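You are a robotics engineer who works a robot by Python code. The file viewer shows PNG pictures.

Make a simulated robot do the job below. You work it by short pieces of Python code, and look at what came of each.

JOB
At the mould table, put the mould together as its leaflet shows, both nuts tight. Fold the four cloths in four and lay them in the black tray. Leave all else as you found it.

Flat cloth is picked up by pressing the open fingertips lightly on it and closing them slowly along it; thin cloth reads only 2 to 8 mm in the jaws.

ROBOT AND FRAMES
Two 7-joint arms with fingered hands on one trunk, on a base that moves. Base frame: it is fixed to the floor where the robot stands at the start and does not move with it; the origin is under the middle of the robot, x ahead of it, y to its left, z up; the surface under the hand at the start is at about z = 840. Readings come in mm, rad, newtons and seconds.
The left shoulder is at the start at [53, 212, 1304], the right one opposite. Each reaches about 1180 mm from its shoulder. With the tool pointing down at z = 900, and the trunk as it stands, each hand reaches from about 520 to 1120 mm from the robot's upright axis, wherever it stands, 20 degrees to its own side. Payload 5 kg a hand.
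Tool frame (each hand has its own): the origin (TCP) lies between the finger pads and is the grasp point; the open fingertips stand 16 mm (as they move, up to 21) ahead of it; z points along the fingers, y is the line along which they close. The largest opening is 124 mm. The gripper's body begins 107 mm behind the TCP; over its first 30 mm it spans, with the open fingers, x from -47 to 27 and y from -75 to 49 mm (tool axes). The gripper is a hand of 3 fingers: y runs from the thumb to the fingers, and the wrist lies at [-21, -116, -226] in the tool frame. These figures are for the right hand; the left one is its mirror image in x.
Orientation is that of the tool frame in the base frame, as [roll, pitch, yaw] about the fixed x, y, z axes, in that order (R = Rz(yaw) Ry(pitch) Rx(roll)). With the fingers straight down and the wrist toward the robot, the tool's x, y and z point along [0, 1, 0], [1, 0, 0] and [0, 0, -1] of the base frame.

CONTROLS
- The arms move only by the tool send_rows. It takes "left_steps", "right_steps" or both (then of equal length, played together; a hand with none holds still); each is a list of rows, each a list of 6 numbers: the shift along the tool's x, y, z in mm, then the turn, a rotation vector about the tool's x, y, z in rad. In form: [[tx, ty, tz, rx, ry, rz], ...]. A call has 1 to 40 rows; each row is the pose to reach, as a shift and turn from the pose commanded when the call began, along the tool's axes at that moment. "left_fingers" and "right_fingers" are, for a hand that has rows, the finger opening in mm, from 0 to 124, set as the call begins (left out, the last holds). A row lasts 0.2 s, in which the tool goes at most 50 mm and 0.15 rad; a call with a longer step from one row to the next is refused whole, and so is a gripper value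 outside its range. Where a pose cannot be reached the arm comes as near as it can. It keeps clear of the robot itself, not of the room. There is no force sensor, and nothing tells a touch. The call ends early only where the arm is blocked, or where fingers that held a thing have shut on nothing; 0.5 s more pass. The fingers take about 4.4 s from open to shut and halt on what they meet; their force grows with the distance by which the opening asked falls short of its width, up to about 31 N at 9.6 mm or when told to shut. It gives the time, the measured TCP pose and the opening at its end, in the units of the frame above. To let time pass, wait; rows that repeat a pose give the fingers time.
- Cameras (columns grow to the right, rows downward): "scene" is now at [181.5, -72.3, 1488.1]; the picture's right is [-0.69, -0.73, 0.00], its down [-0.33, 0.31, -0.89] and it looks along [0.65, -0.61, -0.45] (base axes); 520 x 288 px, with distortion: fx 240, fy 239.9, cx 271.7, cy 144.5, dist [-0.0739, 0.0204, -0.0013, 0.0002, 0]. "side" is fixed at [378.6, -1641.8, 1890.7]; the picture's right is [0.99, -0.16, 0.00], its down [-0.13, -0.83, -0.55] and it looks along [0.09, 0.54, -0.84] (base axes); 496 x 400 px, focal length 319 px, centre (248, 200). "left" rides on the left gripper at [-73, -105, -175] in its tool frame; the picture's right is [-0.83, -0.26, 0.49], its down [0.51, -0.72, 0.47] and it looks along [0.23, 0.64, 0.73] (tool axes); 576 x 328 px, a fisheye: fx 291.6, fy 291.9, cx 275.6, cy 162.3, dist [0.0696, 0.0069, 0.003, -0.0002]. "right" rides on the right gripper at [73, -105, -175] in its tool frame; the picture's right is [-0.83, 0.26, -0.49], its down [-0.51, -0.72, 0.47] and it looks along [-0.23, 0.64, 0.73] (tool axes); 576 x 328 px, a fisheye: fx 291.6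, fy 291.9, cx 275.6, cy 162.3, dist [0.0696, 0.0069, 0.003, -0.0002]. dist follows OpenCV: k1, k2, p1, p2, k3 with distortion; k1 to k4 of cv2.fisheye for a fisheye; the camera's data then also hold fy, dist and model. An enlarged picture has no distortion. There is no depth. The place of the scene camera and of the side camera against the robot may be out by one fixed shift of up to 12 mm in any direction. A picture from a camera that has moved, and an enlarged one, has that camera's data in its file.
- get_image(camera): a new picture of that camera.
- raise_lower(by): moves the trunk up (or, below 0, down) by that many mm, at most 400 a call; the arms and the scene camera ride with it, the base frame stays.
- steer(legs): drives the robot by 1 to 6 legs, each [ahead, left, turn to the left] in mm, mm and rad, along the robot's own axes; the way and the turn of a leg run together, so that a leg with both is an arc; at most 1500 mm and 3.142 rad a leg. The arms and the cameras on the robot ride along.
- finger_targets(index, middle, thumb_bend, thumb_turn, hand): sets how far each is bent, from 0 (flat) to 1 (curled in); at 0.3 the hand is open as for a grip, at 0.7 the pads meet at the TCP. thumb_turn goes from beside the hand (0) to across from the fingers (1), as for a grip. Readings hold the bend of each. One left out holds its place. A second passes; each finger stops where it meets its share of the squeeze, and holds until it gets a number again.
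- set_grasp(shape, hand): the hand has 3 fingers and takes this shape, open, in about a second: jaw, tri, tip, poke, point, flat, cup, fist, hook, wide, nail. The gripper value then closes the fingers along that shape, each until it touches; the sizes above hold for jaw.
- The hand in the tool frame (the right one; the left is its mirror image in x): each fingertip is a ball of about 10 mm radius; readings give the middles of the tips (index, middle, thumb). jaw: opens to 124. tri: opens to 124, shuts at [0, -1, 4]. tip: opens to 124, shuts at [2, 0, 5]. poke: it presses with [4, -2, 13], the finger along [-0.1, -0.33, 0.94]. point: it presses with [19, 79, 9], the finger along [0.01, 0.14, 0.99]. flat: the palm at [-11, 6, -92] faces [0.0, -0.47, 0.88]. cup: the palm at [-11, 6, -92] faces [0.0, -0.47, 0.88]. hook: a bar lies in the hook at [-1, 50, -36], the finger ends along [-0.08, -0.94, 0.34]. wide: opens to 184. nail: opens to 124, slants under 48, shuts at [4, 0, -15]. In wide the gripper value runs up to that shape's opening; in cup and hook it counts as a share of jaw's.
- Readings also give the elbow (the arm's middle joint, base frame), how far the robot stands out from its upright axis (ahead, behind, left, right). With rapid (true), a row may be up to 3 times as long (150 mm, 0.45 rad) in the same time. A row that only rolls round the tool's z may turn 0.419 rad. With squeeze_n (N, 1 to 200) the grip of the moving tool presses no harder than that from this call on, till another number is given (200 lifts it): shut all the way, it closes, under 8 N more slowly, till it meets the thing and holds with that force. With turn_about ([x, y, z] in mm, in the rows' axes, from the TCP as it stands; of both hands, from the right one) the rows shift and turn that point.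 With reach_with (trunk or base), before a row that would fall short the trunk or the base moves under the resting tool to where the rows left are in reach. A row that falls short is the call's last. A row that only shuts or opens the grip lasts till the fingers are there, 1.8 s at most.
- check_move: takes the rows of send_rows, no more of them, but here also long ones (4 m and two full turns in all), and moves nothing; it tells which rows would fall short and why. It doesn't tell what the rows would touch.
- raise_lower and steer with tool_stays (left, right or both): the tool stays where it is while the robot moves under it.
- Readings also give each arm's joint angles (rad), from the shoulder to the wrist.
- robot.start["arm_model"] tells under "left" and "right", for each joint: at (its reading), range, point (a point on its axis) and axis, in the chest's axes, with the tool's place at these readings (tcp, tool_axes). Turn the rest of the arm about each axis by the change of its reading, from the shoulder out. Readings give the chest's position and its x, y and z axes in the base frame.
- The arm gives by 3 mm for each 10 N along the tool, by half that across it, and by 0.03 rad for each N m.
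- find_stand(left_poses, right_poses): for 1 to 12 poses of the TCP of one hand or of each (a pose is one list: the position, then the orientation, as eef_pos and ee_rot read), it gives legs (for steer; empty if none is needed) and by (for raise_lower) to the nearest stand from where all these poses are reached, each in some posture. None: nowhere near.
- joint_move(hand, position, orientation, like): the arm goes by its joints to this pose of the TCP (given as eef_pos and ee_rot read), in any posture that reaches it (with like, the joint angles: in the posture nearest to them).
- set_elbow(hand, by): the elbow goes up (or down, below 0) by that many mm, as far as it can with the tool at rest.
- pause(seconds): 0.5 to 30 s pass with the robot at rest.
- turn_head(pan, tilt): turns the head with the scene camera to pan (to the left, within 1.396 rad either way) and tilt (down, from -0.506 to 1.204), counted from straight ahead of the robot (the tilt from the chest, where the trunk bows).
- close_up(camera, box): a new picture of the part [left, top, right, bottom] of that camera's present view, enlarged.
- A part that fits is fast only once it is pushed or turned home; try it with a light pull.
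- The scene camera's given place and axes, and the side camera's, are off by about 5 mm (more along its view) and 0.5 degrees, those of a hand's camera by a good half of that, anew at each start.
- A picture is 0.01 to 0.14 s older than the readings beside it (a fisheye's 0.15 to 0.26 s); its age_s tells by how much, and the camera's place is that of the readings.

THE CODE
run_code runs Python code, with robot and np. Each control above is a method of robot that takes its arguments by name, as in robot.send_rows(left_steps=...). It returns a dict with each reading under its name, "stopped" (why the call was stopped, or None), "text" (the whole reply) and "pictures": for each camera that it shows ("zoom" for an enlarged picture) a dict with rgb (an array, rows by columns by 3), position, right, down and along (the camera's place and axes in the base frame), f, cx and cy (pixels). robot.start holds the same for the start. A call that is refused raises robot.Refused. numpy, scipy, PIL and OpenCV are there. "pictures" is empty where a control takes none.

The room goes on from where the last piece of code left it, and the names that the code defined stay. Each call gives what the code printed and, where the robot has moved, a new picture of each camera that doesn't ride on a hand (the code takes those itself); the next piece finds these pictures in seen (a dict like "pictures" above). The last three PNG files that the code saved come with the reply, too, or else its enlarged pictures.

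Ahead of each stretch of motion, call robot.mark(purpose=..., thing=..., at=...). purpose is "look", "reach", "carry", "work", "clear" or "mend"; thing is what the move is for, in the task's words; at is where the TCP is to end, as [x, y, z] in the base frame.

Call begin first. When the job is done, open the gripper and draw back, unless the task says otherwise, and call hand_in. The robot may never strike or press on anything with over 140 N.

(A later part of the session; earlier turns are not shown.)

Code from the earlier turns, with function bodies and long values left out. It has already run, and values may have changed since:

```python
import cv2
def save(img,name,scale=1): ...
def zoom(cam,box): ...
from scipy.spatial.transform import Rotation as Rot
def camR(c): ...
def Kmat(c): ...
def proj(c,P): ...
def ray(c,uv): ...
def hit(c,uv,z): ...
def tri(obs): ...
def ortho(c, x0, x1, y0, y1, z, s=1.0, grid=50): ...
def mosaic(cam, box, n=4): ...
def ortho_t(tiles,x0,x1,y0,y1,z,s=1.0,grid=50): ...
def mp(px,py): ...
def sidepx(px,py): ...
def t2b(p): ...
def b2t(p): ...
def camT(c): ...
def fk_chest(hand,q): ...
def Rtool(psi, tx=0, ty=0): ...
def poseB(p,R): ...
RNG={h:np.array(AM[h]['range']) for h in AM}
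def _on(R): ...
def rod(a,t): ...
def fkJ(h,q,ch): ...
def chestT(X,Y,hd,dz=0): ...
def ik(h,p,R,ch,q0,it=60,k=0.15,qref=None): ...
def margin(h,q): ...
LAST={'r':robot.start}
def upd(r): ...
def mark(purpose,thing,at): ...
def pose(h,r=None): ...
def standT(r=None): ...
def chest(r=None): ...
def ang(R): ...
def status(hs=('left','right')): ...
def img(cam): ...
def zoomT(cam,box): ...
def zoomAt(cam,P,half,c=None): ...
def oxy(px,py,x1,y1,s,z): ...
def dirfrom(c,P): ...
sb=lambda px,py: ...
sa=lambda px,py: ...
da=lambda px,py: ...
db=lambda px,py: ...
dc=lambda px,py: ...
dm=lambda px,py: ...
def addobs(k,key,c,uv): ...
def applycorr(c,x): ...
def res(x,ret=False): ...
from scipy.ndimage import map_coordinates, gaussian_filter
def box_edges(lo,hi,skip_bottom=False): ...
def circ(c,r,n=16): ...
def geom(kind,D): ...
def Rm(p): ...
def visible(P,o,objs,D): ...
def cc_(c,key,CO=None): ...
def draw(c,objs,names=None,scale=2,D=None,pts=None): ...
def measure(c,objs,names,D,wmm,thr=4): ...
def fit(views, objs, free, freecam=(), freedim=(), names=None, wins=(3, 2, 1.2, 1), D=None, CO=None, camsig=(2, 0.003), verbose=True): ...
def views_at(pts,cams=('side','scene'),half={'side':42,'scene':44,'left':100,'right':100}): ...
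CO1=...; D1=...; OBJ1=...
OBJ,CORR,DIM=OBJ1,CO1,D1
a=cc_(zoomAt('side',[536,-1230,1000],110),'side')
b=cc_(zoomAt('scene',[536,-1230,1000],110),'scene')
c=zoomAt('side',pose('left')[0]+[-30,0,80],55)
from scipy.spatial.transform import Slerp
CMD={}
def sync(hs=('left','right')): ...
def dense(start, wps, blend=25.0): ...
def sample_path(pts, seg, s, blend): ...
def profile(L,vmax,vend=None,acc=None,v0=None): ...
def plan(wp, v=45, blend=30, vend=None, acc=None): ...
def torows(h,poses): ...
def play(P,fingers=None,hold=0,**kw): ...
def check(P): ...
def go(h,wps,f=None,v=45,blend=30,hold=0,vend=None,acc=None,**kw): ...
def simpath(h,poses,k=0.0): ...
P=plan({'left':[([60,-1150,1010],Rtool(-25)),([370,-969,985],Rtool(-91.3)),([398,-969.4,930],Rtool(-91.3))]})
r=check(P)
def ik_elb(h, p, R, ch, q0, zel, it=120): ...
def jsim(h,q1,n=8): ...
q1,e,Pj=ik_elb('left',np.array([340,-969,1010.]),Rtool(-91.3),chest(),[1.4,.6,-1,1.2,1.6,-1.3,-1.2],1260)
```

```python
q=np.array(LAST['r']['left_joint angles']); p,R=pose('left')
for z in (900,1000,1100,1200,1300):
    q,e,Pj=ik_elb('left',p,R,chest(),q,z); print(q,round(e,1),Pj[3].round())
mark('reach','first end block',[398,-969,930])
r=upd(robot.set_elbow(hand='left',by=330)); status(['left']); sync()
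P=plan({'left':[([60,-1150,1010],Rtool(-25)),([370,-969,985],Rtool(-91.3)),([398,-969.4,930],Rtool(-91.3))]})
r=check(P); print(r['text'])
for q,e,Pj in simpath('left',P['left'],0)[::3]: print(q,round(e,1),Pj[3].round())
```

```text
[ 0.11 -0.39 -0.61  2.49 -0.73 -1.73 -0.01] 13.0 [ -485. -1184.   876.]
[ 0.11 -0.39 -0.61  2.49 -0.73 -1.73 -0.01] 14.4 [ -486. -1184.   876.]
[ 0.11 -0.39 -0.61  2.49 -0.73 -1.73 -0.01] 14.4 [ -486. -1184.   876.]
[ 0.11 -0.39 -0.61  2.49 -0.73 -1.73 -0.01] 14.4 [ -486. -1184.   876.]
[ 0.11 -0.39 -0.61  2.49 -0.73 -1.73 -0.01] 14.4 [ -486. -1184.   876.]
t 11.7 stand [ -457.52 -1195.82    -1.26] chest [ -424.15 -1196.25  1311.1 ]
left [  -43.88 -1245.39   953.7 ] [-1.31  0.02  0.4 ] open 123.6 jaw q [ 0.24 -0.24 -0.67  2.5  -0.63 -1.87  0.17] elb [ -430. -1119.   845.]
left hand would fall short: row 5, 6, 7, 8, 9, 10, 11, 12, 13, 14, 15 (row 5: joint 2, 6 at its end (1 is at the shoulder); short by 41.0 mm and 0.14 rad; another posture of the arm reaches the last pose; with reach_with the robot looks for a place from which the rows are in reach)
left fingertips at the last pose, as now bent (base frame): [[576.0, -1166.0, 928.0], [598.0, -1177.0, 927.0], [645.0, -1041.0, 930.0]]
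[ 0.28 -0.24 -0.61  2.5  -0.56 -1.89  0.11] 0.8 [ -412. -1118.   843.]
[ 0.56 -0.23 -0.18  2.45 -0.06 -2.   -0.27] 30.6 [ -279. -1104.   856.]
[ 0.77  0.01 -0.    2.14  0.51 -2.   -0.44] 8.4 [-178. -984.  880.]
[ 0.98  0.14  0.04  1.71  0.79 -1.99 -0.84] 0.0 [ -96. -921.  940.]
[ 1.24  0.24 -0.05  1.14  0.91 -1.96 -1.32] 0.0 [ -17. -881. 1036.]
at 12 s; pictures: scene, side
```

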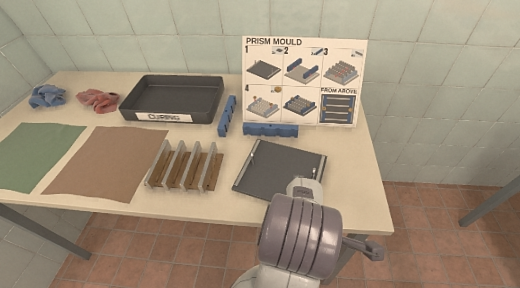

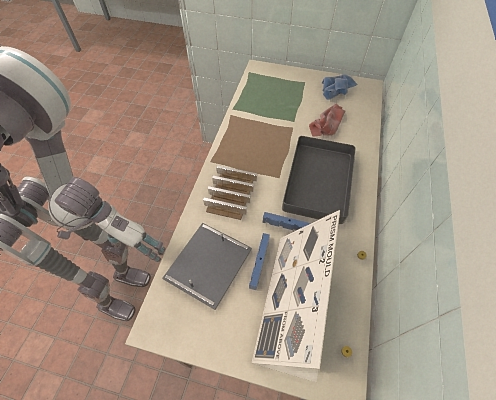

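```python
def jpath(h,q1,n=12):
    q0=np.array(LAST['r'][h+'_joint angles']); o=[]
    for t in np.linspace(0,1,n):
        x,R,P,J=fkJ(h,q0+(q1-q0)*t,chest()); tips=np.array([x+R@np.array(a) for a in LAST['r'][h+'_fingertips']]); o.append((x,tips,P))
    return o
res_=[]
for pos in [(60,-1050,1050),(150,-1000,1050),(150,-1000,1120),(250,-970,1080),(250,-970,1150),(60,-950,1050),(150,-900,1080)]:
  for psi in (-10,-30,-55):
    for ze in (1050,1130,1200):
        q1,e,Pj=ik_elb('left',np.array(pos,float),Rtool(psi),chest(),[1.2,.8,-1,1.8,1.,-1.3,0],ze,60)
        o=jpath('left',q1); zmin=min(x[2] for x,t,P in o); tz=min(t[:,2].min() for x,t,P in o)
        if e<1: res_.append((tz,pos,psi,ze,q1,margin('left',q1).min(),Pj[3].round()))
for r_ in sorted(res_,key=lambda a:-a[0])[:24]: print(r_)
```

```text
(np.float64(948.9146862780989), (60, -1050, 1050), -30, 1200, array([ 1.38,  1.14, -1.04,  2.47,  1.  , -1.28,  0.78]), np.float64(0.04436539886345425), array([-189., -567., 1200.]))
(np.float64(948.9146862780989), (150, -1000, 1050), -10, 1200, array([ 1.42,  1.1 , -1.06,  2.3 ,  0.9 , -1.38,  0.97]), np.float64(0.21352733561645287), array([-172., -577., 1200.]))
(np.float64(948.9146862780989), (150, -1000, 1120), -10, 1200, array([ 1.44,  1.05, -0.89,  2.3 ,  1.02, -1.53,  0.92]), np.float64(0.2160299765789193), array([-153., -588., 1200.]))
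(np.float64(948.7197638448555), (60, -1050, 1050), -55, 1200, array([ 1.34,  1.16, -0.98,  2.37,  1.32, -1.12,  0.2 ]), np.float64(0.14681740622681572), array([-201., -561., 1200.]))
(np.float64(948.4311122117257), (60, -1050, 1050), -30, 1130, array([ 1.11,  1.04, -0.73,  2.47,  0.98, -1.42,  0.68]), np.float64(0.044361018050850465), array([-194., -589., 1130.]))
(np.float64(947.1531856484386), (150, -1000, 1120), -30, 1200, array([ 1.39,  1.1 , -0.83,  2.24,  1.21, -1.35,  0.52]), np.float64(0.2758562639111384), array([-173., -576., 1200.]))
(np.float64(946.1326300093262), (150, -1000, 1120), -10, 1130, array([ 1.23,  0.93, -0.62,  2.3 ,  0.95, -1.68,  0.82]), np.float64(0.2160212852010086), array([-145., -619., 1130.]))
(np.float64(943.1731880390262), (250, -970, 1150), -10, 1200, array([ 1.49,  0.96, -0.85,  2.03,  1.04, -1.51,  0.72]), np.float64(0.4867679974957899), array([-117., -613., 1200.]))
(np.float64(942.2940380860904), (150, -1000, 1120), -10, 1050, array([ 1.07,  0.74, -0.38,  2.3 ,  0.83, -1.86,  0.67]), np.float64(0.14499445322657634), array([-134., -678., 1050.]))
(np.float64(939.3750283943705), (60, -1050, 1050), -30, 1050, array([ 0.92,  0.88, -0.48,  2.47,  0.93, -1.59,  0.56]), np.float64(0.04435846945537092), array([-199., -632., 1050.]))
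(np.float64(936.5177564684943), (150, -1000, 1120), -30, 1130, array([ 1.18,  0.96, -0.55,  2.24,  1.14, -1.52,  0.45]), np.float64(0.2758444120173742), array([-162., -607., 1130.]))
(np.float64(936.5014680376745), (150, -1000, 1050), -10, 1130, array([ 1.17,  1.  , -0.75,  2.3 ,  0.85, -1.51,  0.86]), np.float64(0.21352076190324665), array([-175., -600., 1130.]))
(np.float64(936.2616720982488), (150, -1000, 1050), -30, 1200, array([ 1.37,  1.14, -0.99,  2.24,  1.1 , -1.19,  0.55]), np.float64(0.27343863411538916), array([-191., -567., 1200.]))
(np.float64(935.078902402657), (250, -970, 1150), -10, 1130, array([ 1.3 ,  0.83, -0.58,  2.03,  0.94, -1.67,  0.61]), np.float64(0.33612677968707594), array([-103., -652., 1130.]))
(np.float64(934.282698299584), (250, -970, 1150), -10, 1050, array([ 1.16,  0.6 , -0.31,  2.03,  0.75, -1.87,  0.43]), np.float64(0.1350695344117092), array([ -85., -729., 1050.]))
(np.float64(933.664448260366), (60, -1050, 1050), -55, 1130, array([ 1.08,  1.05, -0.67,  2.37,  1.28, -1.28,  0.15]), np.float64(0.14680599169107422), array([-204., -584., 1130.]))
(np.float64(933.431309645958), (150, -1000, 1120), -30, 1050, array([ 1.04,  0.76, -0.32,  2.24,  1.04, -1.73,  0.34]), np.float64(0.2758330837823566), array([-147., -667., 1050.]))
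(np.float64(932.8432534392094), (150, -1000, 1120), -55, 1200, array([ 1.39,  1.09, -0.82,  2.12,  1.51, -1.27, -0.02]), np.float64(0.3909011712430237), array([-173., -576., 1200.]))
(np.float64(932.5852640876717), (250, -970, 1080), -10, 1200, array([ 1.48,  1.02, -1.01,  2.04,  0.99, -1.36,  0.77]), np.float64(0.4742039026983047), array([-136., -599., 1200.]))
(np.float64(932.4221201321642), (250, -970, 1150), -30, 1200, array([ 1.47,  0.99, -0.82,  1.96,  1.25, -1.38,  0.33]), np.float64(0.5552026215689523), array([-127., -606., 1200.]))
(np.float64(931.4997291580742), (60, -950, 1050), -10, 1200, array([ 1.03,  1.29, -0.68,  2.5 ,  0.93, -1.36,  0.95]), np.float64(0.014189683340515735), array([-274., -534., 1200.]))
(np.float64(928.4167000371045), (150, -1000, 1050), -10, 1050, array([ 0.97,  0.84, -0.49,  2.3 ,  0.77, -1.67,  0.72]), np.float64(0.2135161106654504), array([-177., -645., 1050.]))
(np.float64(926.0222873104236), (60, -1050, 1050), -55, 1050, array([ 0.9 ,  0.88, -0.42,  2.37,  1.22, -1.49,  0.08]), np.float64(0.14679632962253208), array([-205., -629., 1050.]))
(np.float64(925.83610762676), (250, -970, 1150), -30, 1130, array([ 1.29,  0.85, -0.54,  1.96,  1.14, -1.56,  0.26]), np.float64(0.44923800902371647), array([-112., -645., 1130.]))
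at 12 s; pictures: none, as the robot has not moved
```

```python
tp=np.array([130,-1015,1050.]); tR=Rtool(-22)
q1,e,Pj=ik_elb('left',tp,tR,chest(),[1.4,1.1,-1,2.3,1.,-1.3,.8],1210); jsim('left',q1)
pb=poseB(tp,tR)
mark('reach','first end block',[400,-969,925])
r=upd(robot.joint_move(hand='left',position=pb[:3],orientation=pb[3:],like=[float(a) for a in q1])); status(['left']); sync()
P=plan({'left':[([385,-969.4,975],Rtool(-91.3)),([398,-969.4,925],Rtool(-91.3))]})
r=check(P); print(r['text'])
for q,e,Pj in simpath('left',P['left'],0)[::3]: print(q,round(e,1),Pj[3].round())
```

```text
[  -44. -1245.   954.] [-1.  0.  0.] tipz 949 elb [ -430. -1120.   845.] wr [ -159. -1223.  1180.]
[   -0. -1269.   970.] [-13. -10.   2.] tipz 956 elb [ -350. -1031.   829.] wr [ -145. -1221.  1173.]
[   30. -1278.   975.] [-23. -15.   5.] tipz 955 elb [-270. -940.  845.] wr [ -123. -1208.  1166.]
[   56. -1264.   973.] [-31. -15.   8.] tipz 953 elb [-200. -850.  890.] wr [  -92. -1182.  1163.]
[   81. -1224.   971.] [-35. -11.   9.] tipz 955 elb [-151. -766.  958.] wr [  -55. -1143.  1170.]
[  104. -1164.   980.] [-36.  -7.   9.] tipz 970 elb [-130. -689. 1042.] wr [  -17. -1090.  1191.]
[  122. -1091.  1006.] [-31.  -3.   6.] tipz 1001 elb [-140. -622. 1130.] wr [   14. -1026.  1227.]
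[  130. -1015.  1050.] [-22.   0.   0.] tipz 1045 elb [-182. -569. 1210.] wr [  31. -952. 1275.]
t 16.7 stand [ -457.52 -1195.82    -1.26] chest [ -423.71 -1195.51  1311.1 ]
left [  129.76 -1015.2   1050.  ] [-22.22   0.21   0.23] open 123.6 jaw q [ 1.4   1.12 -1.04  2.32  0.99 -1.29  0.78] elb [-181. -571. 1201.]
every row is in reach
left fingertips at the last pose, as now bent (base frame): [[575.0, -1166.0, 922.0], [598.0, -1177.0, 921.0], [644.0, -1041.0, 923.0]]
[ 1.4   1.12 -1.04  2.28  1.02 -1.24  0.7 ] 0.0 [-180. -571. 1201.]
[ 1.43  1.05 -1.07  1.99  1.32 -1.08  0.08] 0.0 [-154. -588. 1192.]
[ 1.48  0.89 -1.07  1.6   1.65 -1.16 -0.62] 0.0 [ -95. -637. 1176.]
[ 1.55  0.66 -1.08  1.1   1.79 -1.41 -1.22] 0.0 [ -20. -724. 1172.]
at 17 s; pictures: scene, side
```

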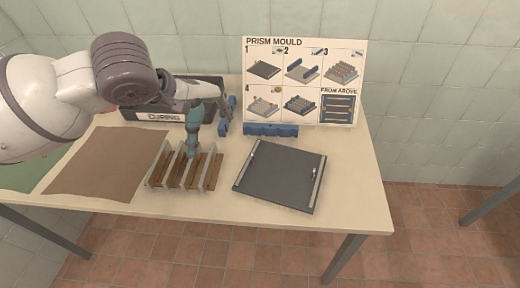

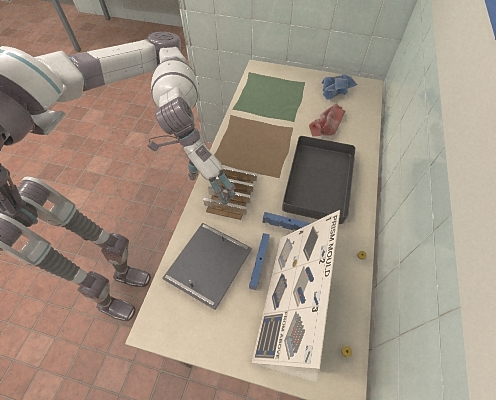

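```python
mark('reach','first end block',[400,-969.4,915])
r=go('left',[([388,-969.4,975],Rtool(-91.3)),([400,-969.4,915],Rtool(-91.3))],f=44,v=36)
status(['left']); print(r['left_fingertips'])
def tipsW(h):
    p,R=pose(h); return [p+R@np.array(a) for a in LAST['r'][h+'_fingertips']]
def drawtips(c,im,tips,scale=2,rad=10):
    for t in tips:
        u,v=(proj(c,t)+.5)*scale-.5; rr=rad*c['f']/((t-c['position'])@c['along'])*scale
        cv2.circle(im,(int(u),int(v)),int(rr),(255,255,0),1,cv2.LINE_AA)
    return im
def look(h,P=None,cams=('side','scene'),half=dict(side=42,scene=44,left=110,right=110),names=None,off=np.zeros(3)):
    P=pose(h)[0] if P is None else P; V=views_at([P],cams,half)
    for i,(k,c) in enumerate(V):
        cc=cc_(c,k); save(drawtips(cc,draw(cc,OBJ,names),[t+(off if k in('side','scene') else 0) for t in tipsW(h)]),'abc'[i]+'.png')
    return V
V=look('left',cams=('side','scene','left'))
```

```text
t 20.2 stand [ -457.52 -1195.82    -1.26] chest [ -423.85 -1195.68  1311.4 ]
left [ 400.78 -968.77  915.4 ] [-90.92  -0.21  -0.11] open 42.0 jaw q [ 1.52  0.58 -1.08  0.95  1.78 -1.41 -1.34] elb [  -8. -755. 1154.]
[[-8.0, 32.4, 5.3], [15.1, 32.5, 5.0], [-0.2, -32.3, 3.2]]
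at 20 s; pictures: scene, side, a.png, b.png, c.png
```

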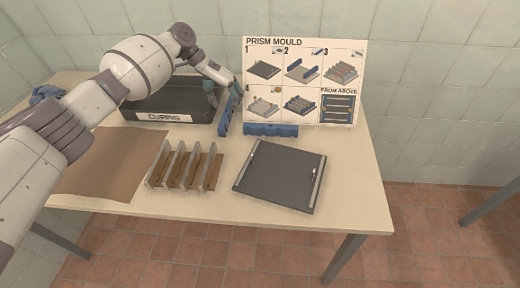

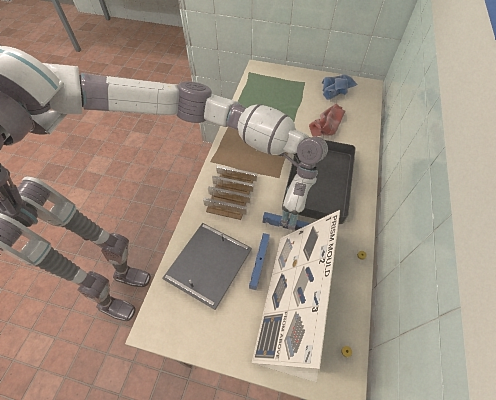

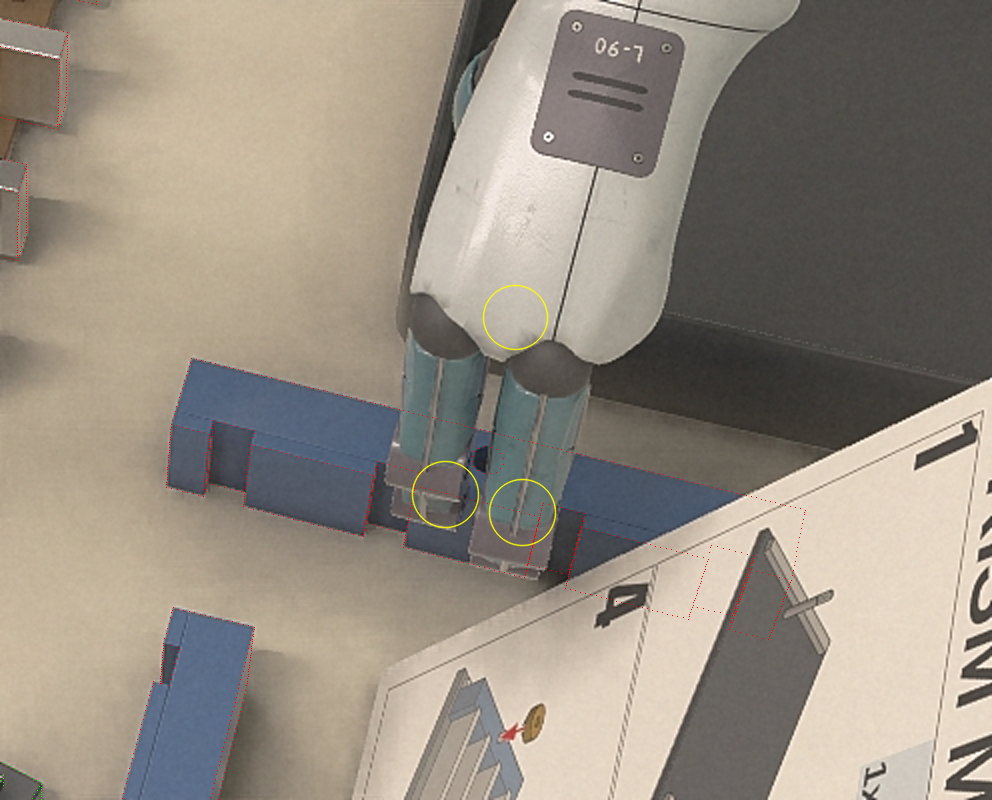

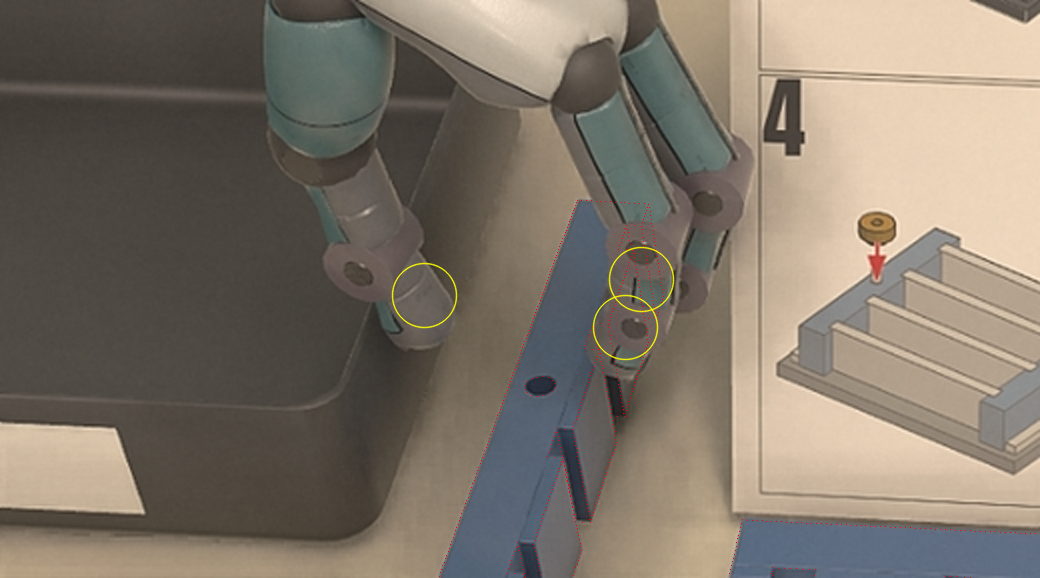

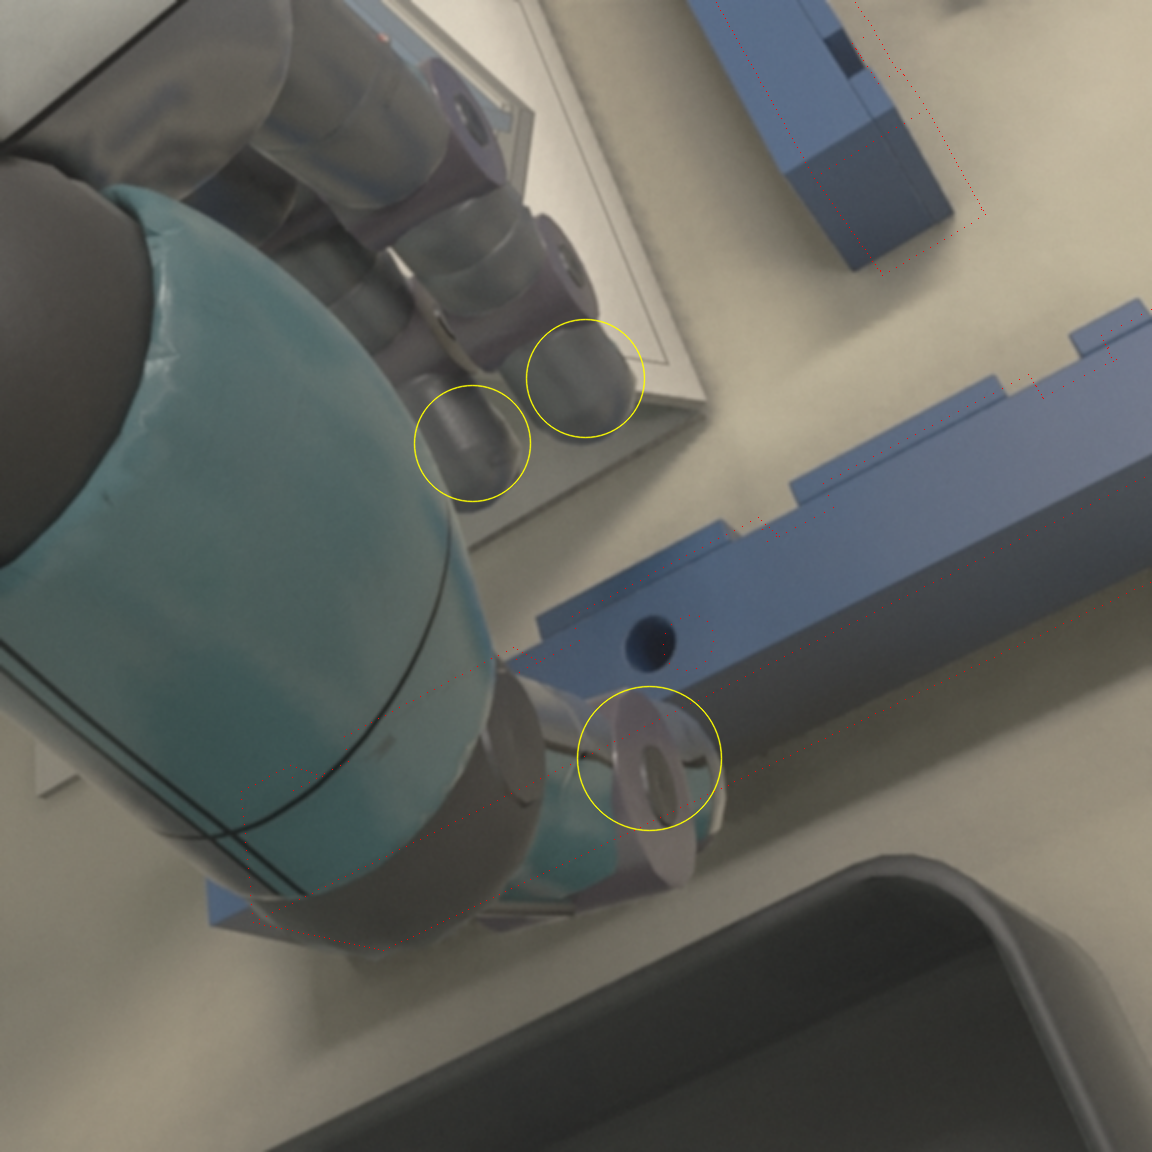

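```python
def handoff(h,views,names,guess=(0,0,0),wins=(4,3,2,1.2,1),objs=None):
    # pose of the hand camera against the model; returns world-minus-told offset at the TCP
    c=views[0][1]; CO={k:v.copy() for k,v in CORR.items()}; CO[h]=HE[h].copy(); CO[h][:3]+=camR(c).T@np.array(guess,float)
    _,CO,_=fit(views,objs or OBJ,{},freecam=[h],names=names,wins=wins,CO=CO,camsig=(6,0.01))
    a=applycorr(c,HE[h]); b=applycorr(c,CO[h]); p,R=pose(h); dR=camR(b)@camR(a).T
    return b['position']+dR@(p-a['position'])-p, np.degrees(Rot.from_matrix(dR).as_rotvec()), CO
HE={'left':np.zeros(6),'right':np.zeros(6)}
VL=[V[2],('left',img('left'))]
off,dr,CO=handoff('left',VL,['b1','b2'],guess=(-6,2,0)); print(off,dr)
c=V[2][1]; save(drawtips(c,draw(cc_(c,'left',CO),OBJ),tipsW('left')),'c.png')
for i in (0,1):
    k,c=V[i]; cc=cc_(c,k); save(drawtips(cc,draw(cc,OBJ),[t+off for t in tipsW('left')]),'ab'[i]+'.png')
```

```text
n 422 median 0.31 inl 0.68
[-1.93  1.34  3.66] [ 2.03  1.22 -0.03]
at 20 s; pictures: c.png, a.png, b.png
```

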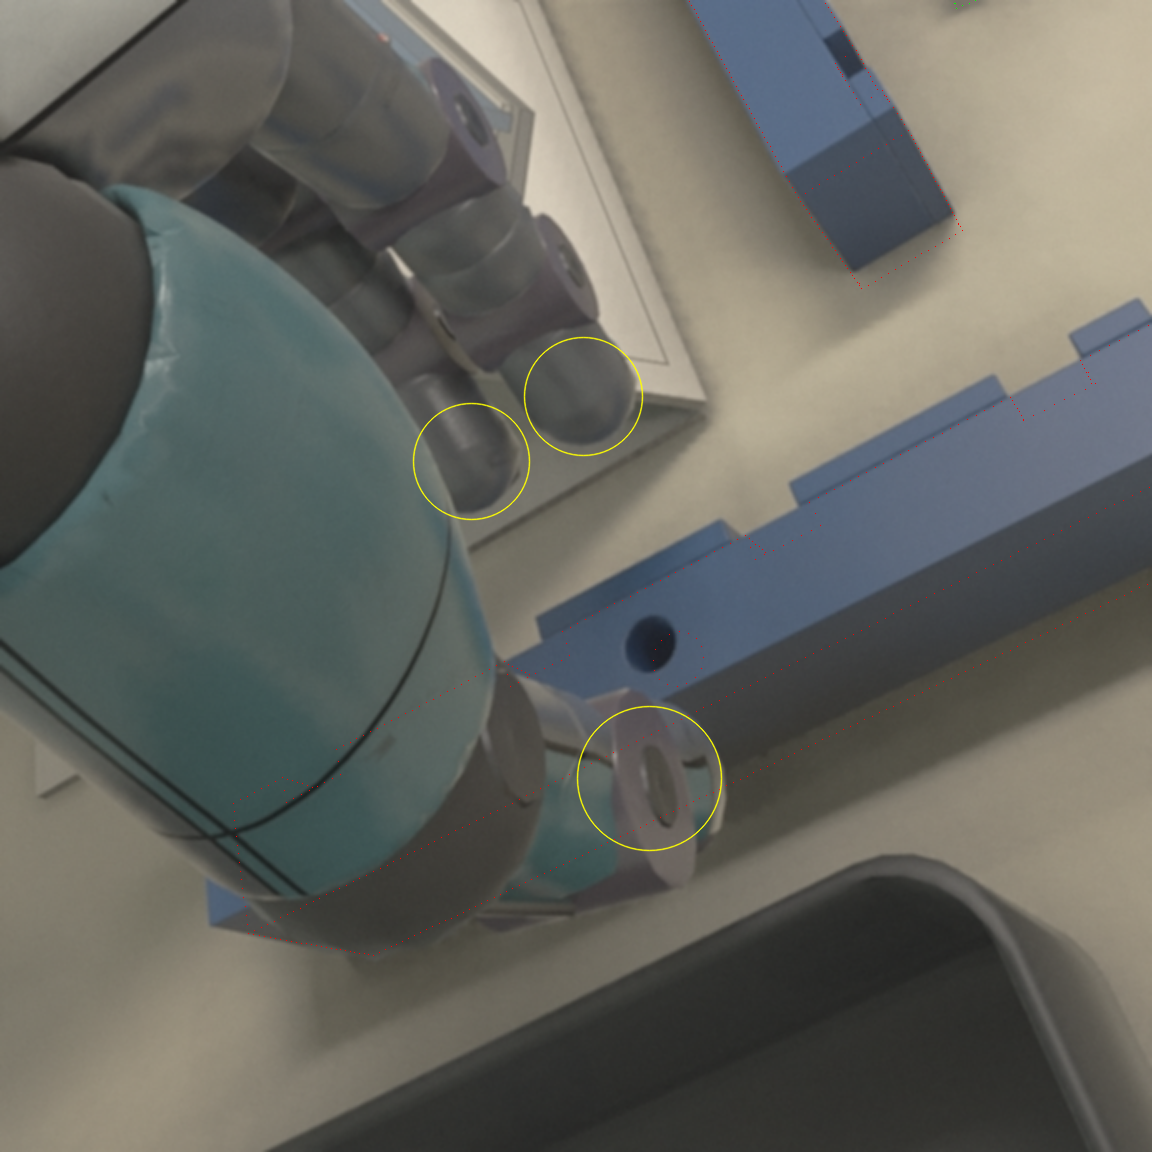

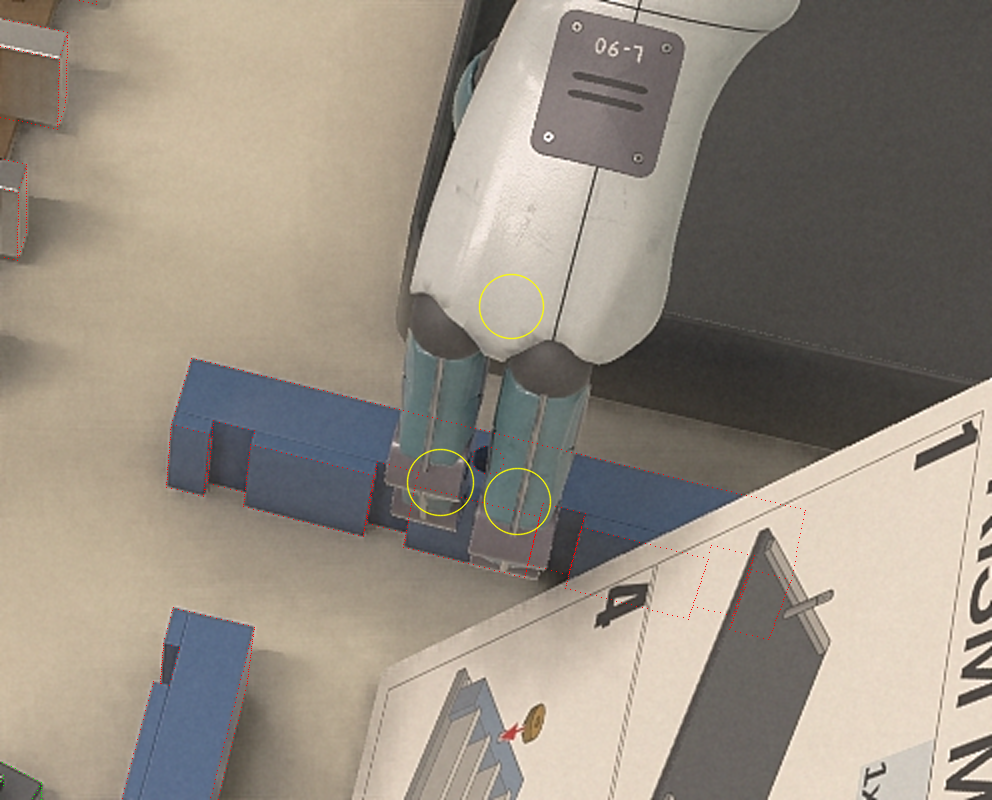

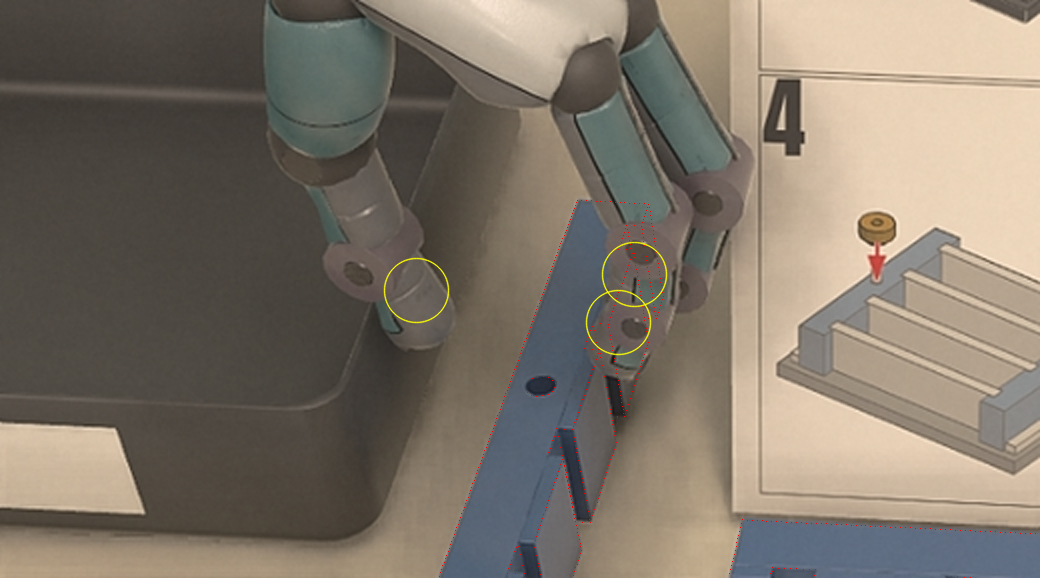

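```python
def edgepts(objs,names,o,step=3):
    PP=[];DD=[]
    for n in names:
        k,p=objs[n]; R=Rm(p)
        for a,b in geom(k,DIM)[0]:
            l=np.linalg.norm(b-a); m=max(1,int(l/step)); t=(np.arange(m)+.5)/m
            PP.append((a+(b-a)*t[:,None])@R.T+p[:3]); DD.append(np.tile(R@(b-a)/l,(m,1)))
    PP=np.vstack(PP);DD=np.vstack(DD); v=visible(PP,o,objs,DIM); return PP[v],DD[v]
def coarse(views,objs,names,CO=None,rng=(8,8,8),step=1.5,smm=0.7,rots=[None]):
    # best common shift of the named objects (and one of the given turns)
    G=np.stack(np.meshgrid(*[np.arange(-r,r+.01,step) if r else [0.] for r in rng],indexing='ij'),-1).reshape(-1,3); best=None; pre=[]
    for key,c in views:
        cc=cc_(c,key,CO); ppm=c['f']/np.linalg.norm(objs[names[0]][1][:3]-cc['position']); s=max(.8,smm*ppm); F=c['rgb'].astype(np.float32)
        pre.append((cc,gaussian_filter(F,(s,s,0),order=(0,1,0))*s,gaussian_filter(F,(s,s,0),order=(1,0,0))*s))
    for ro in rots:
        ob={k:[v[0],v[1].copy()] for k,v in objs.items()}
        if ro is not None:
            for n in names: ob[n][1][3:]+=ro
        sc=np.zeros(len(G))
        for cc,gx,gy in pre:
            P,Dd=edgepts(ob,names,cc['position'],4); uv=proj(cc,P); t=proj(cc,P+Dd*.5)-uv; t/=np.linalg.norm(t,axis=1)[:,None]+1e-9
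            J=np.stack([proj(cc,P+e)-uv for e in np.eye(3)],-1); U=np.rint(uv[None]+np.einsum('nij,gj->gni',J,G)).astype(int); H,W=gx.shape[:2]
            ok=(U[...,0]>=0)&(U[...,0]<W)&(U[...,1]>=0)&(U[...,1]<H); u=np.clip(U[...,0],0,W-1); v=np.clip(U[...,1],0,H-1)
            g=np.linalg.norm(-gx[v,u]*t[None,:,1,None]+gy[v,u]*t[None,:,0,None],axis=2)
            sc+=(np.minimum(g,8)*ok).sum(1)/max(1,ok.sum(1).max())
        i=sc.argmax()
        if best is None or sc[i]>best[0]: best=(sc[i],G[i],ro)
    return best
def handoff(h,views,names,objs=None,rng=(10,10,10)):
    objs=objs or OBJ; c=views[0][1]; CO={k:v.copy() for k,v in CORR.items()}; CO[h]=HE[h].copy()
    s,g,_=coarse(views,objs,names,CO,rng); CO[h][:3]+=camR(c).T@(-g)
    _,CO,_=fit(views,objs,{},freecam=[h],names=names,wins=(1.5,1,.8),CO=CO,camsig=(3,0.003))
    a=applycorr(c,HE[h]); b=applycorr(c,CO[h]); p,R=pose(h); dR=camR(b)@camR(a).T
    return b['position']+dR@(p-a['position'])-p, np.degrees(Rot.from_matrix(dR).as_rotvec()), CO
off,dr,CO=handoff('left',VL,['b1','b2']); print(off,dr)
c=V[2][1]; save(drawtips(c,draw(cc_(c,'left',CO),OBJ),tipsW('left')),'c.png')
k,c=V[1]; cc=cc_(c,k); save(drawtips(cc,draw(cc,OBJ),[t+off for t in tipsW('left')]),'b.png')
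```

```text
n 666 median 0.25 inl 0.85
[-2.47  2.42 -6.85] [0.41 0.73 0.04]
at 20 s; pictures: c.png, b.png
```

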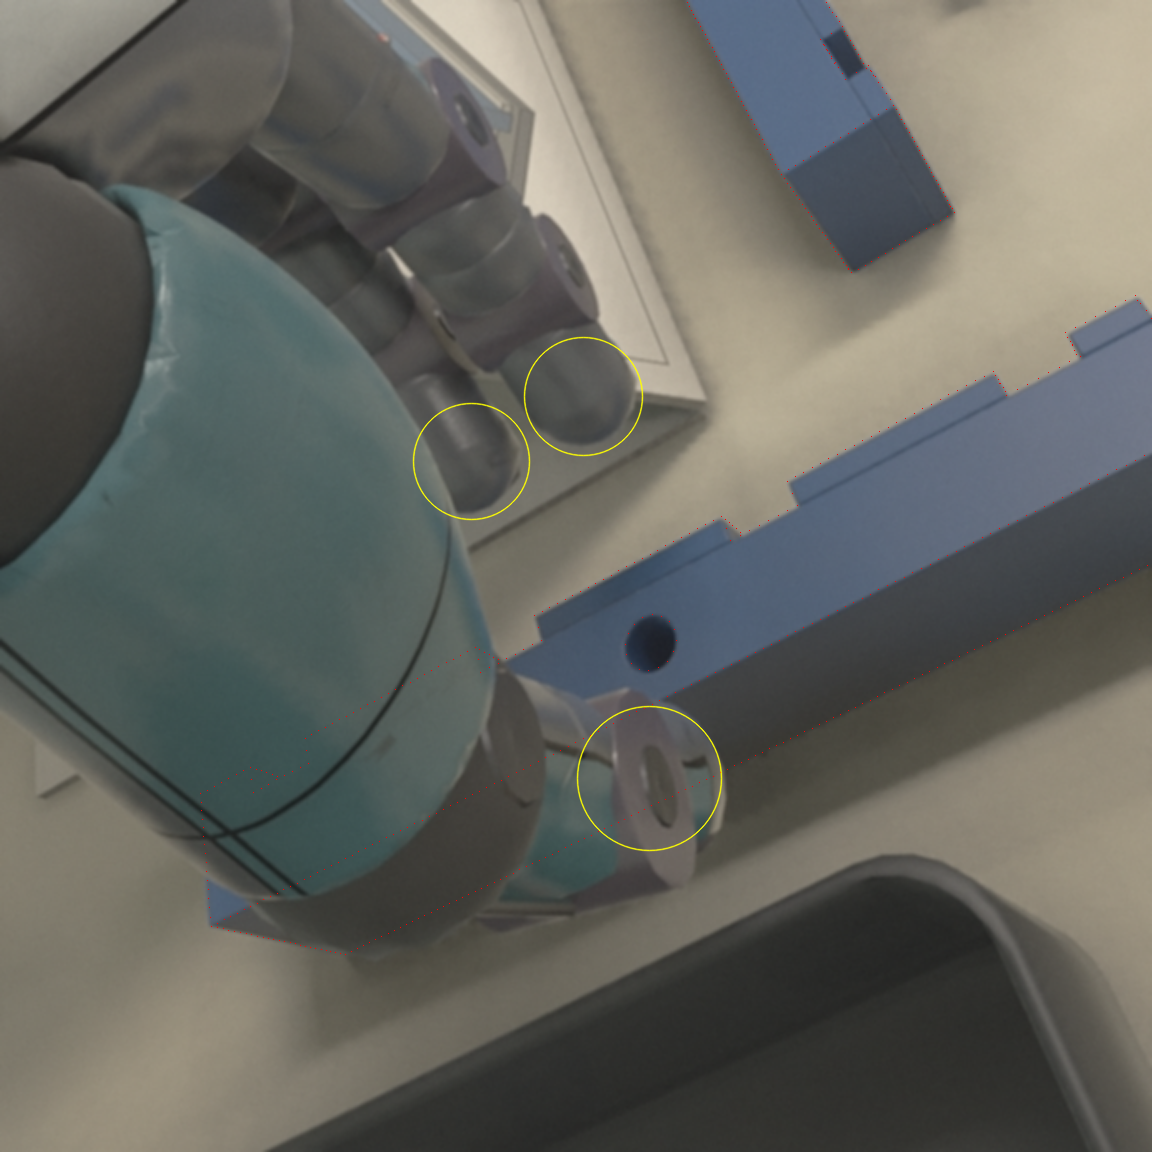

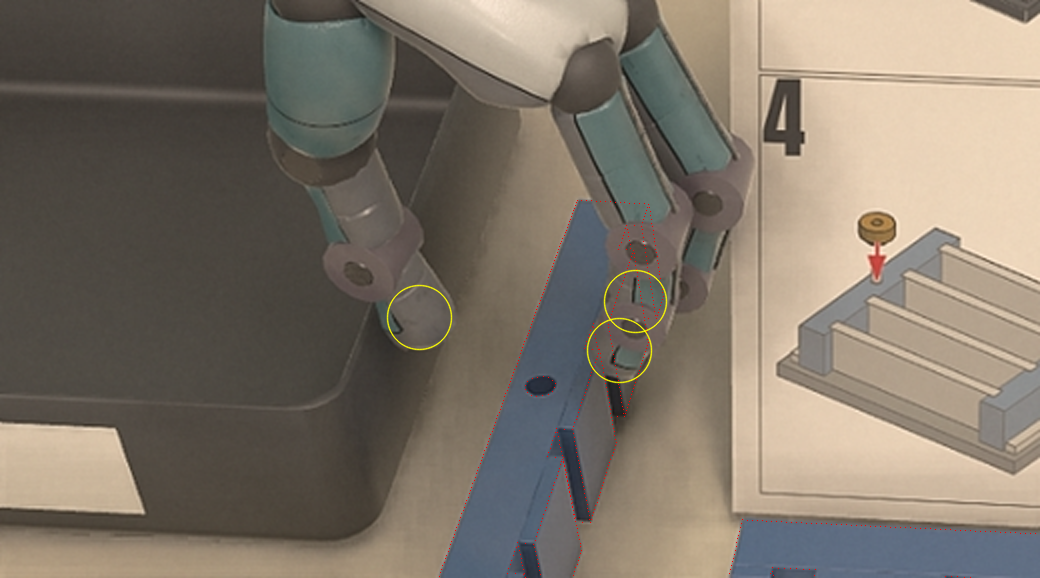

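```python
cl=cc_(V[2][1],'left',CO); cs=cc_(V[1][1],'scene'); p,R=pose('left')
for n,a,b in [('thumbIP',(657,785),(357,272)),('idxDIP',(572,268),(634,328)),('idxPIP',(468,118),(640,251))]:
    P,e=tri([(cl,np.array(a)/2),(cs,np.array(b)/2)]); print(n,P,e,'tool',(P-p-off)@R)
print([hit(cl,np.array(a)/2,897) for a in [(265,1152),(560,1005),(800,888)]])
print([hit(cs,np.array(a)/2,897) for a in [(452,100),(400,235),(352,360)]])
```

```text
thumbIP [ 388.11 -922.46  930.47] [0.01 0.01] tool [-10.96 -43.65 -22.06]
idxDIP [  378.09 -1007.92   921.83] [0.02 0.02] tool [-19.58  41.93 -13.09]
idxPIP [  374.95 -1014.65   953.74] [0.4 0.4] tool [-22.68  48.83 -44.96]
[array([ 476.68, -914.24,  897.  ]), array([ 424.57, -914.69,  897.  ]), array([ 386.17, -914.73,  897.  ])]
[array([ 524.62, -913.53,  897.  ]), array([ 449.55, -913.91,  897.  ]), array([ 386.66, -914.28,  897.  ])]
at 20 s; pictures: none, as the robot has not moved
```

```python
OFF=off.copy()
def told(Pw): return np.array(Pw,float)-OFF
sync(['left'])
mark('reach','first end block',told([400,-969.6,868]))
r=go('left',[(told([400,-969.6,868]),Rtool(-91.3))],f=35,v=14,acc=7)
status(['left'])
def grip(h,f,n=1,**kw):
    r=play({h:[CMD[h]]*n},{h:f},**kw); print('opening',r[h+'_opening'],r[h+'_fingertips']); return r
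grip('left',0)
G0=pose('left')
mark('carry','first end block',[186,-1096,945])
r=go('left',[(CMD['left'][0]+[0,0,45],CMD['left'][1])],v=18,acc=7)
status(['left']); print(r['left_fingertips'])
def attach(name,h,G,off):
    # object pose in the told tool frame
    p=OBJ[name][1]; return (G[1].T@(p[:3]-off-G[0]), G[1].T@Rm(p))
def predict(name,rel,P,off):
    return np.r_[P[0]+P[1]@rel[0]+off, Rot.from_matrix(P[1]@rel[1]).as_euler('ZYX',degrees=True)]
REL=attach('b1','left',G0,OFF); OBJ['b1'][1]=predict('b1',REL,pose('left'),OFF)
V=look('left',cams=('side','scene','left'),off=OFF)
```

```text
t 21.4 stand [ -457.52 -1195.82    -1.26] chest [ -423.93 -1195.5   1311.4 ]
left [ 401.64 -971.67  874.9 ] [-91.44  -0.21   0.11] open 34.4 jaw q [ 1.49  0.55 -1.07  0.89  1.76 -1.38 -1.4 ] elb [  -7. -768. 1137.]
opening 18.3 [[-7.9, 17.5, 4.8], [15.1, 18.7, 5.2], [0.0, -21.4, 3.2]]
t 25.0 stand [ -457.52 -1195.82    -1.26] chest [ -422.39 -1195.03  1311.4 ]
left [ 401.91 -972.76  919.8 ] [-91.44  -0.21  -0.11] open 16.9 jaw q [ 1.52  0.58 -1.06  0.95  1.77 -1.42 -1.34] elb [  -6. -757. 1154.]
[[-7.2, 18.3, 4.7], [15.4, 18.7, 4.5], [0.0, -21.4, 3.2]]
at 25 s; pictures: scene, side, a.png, b.png, c.png
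```

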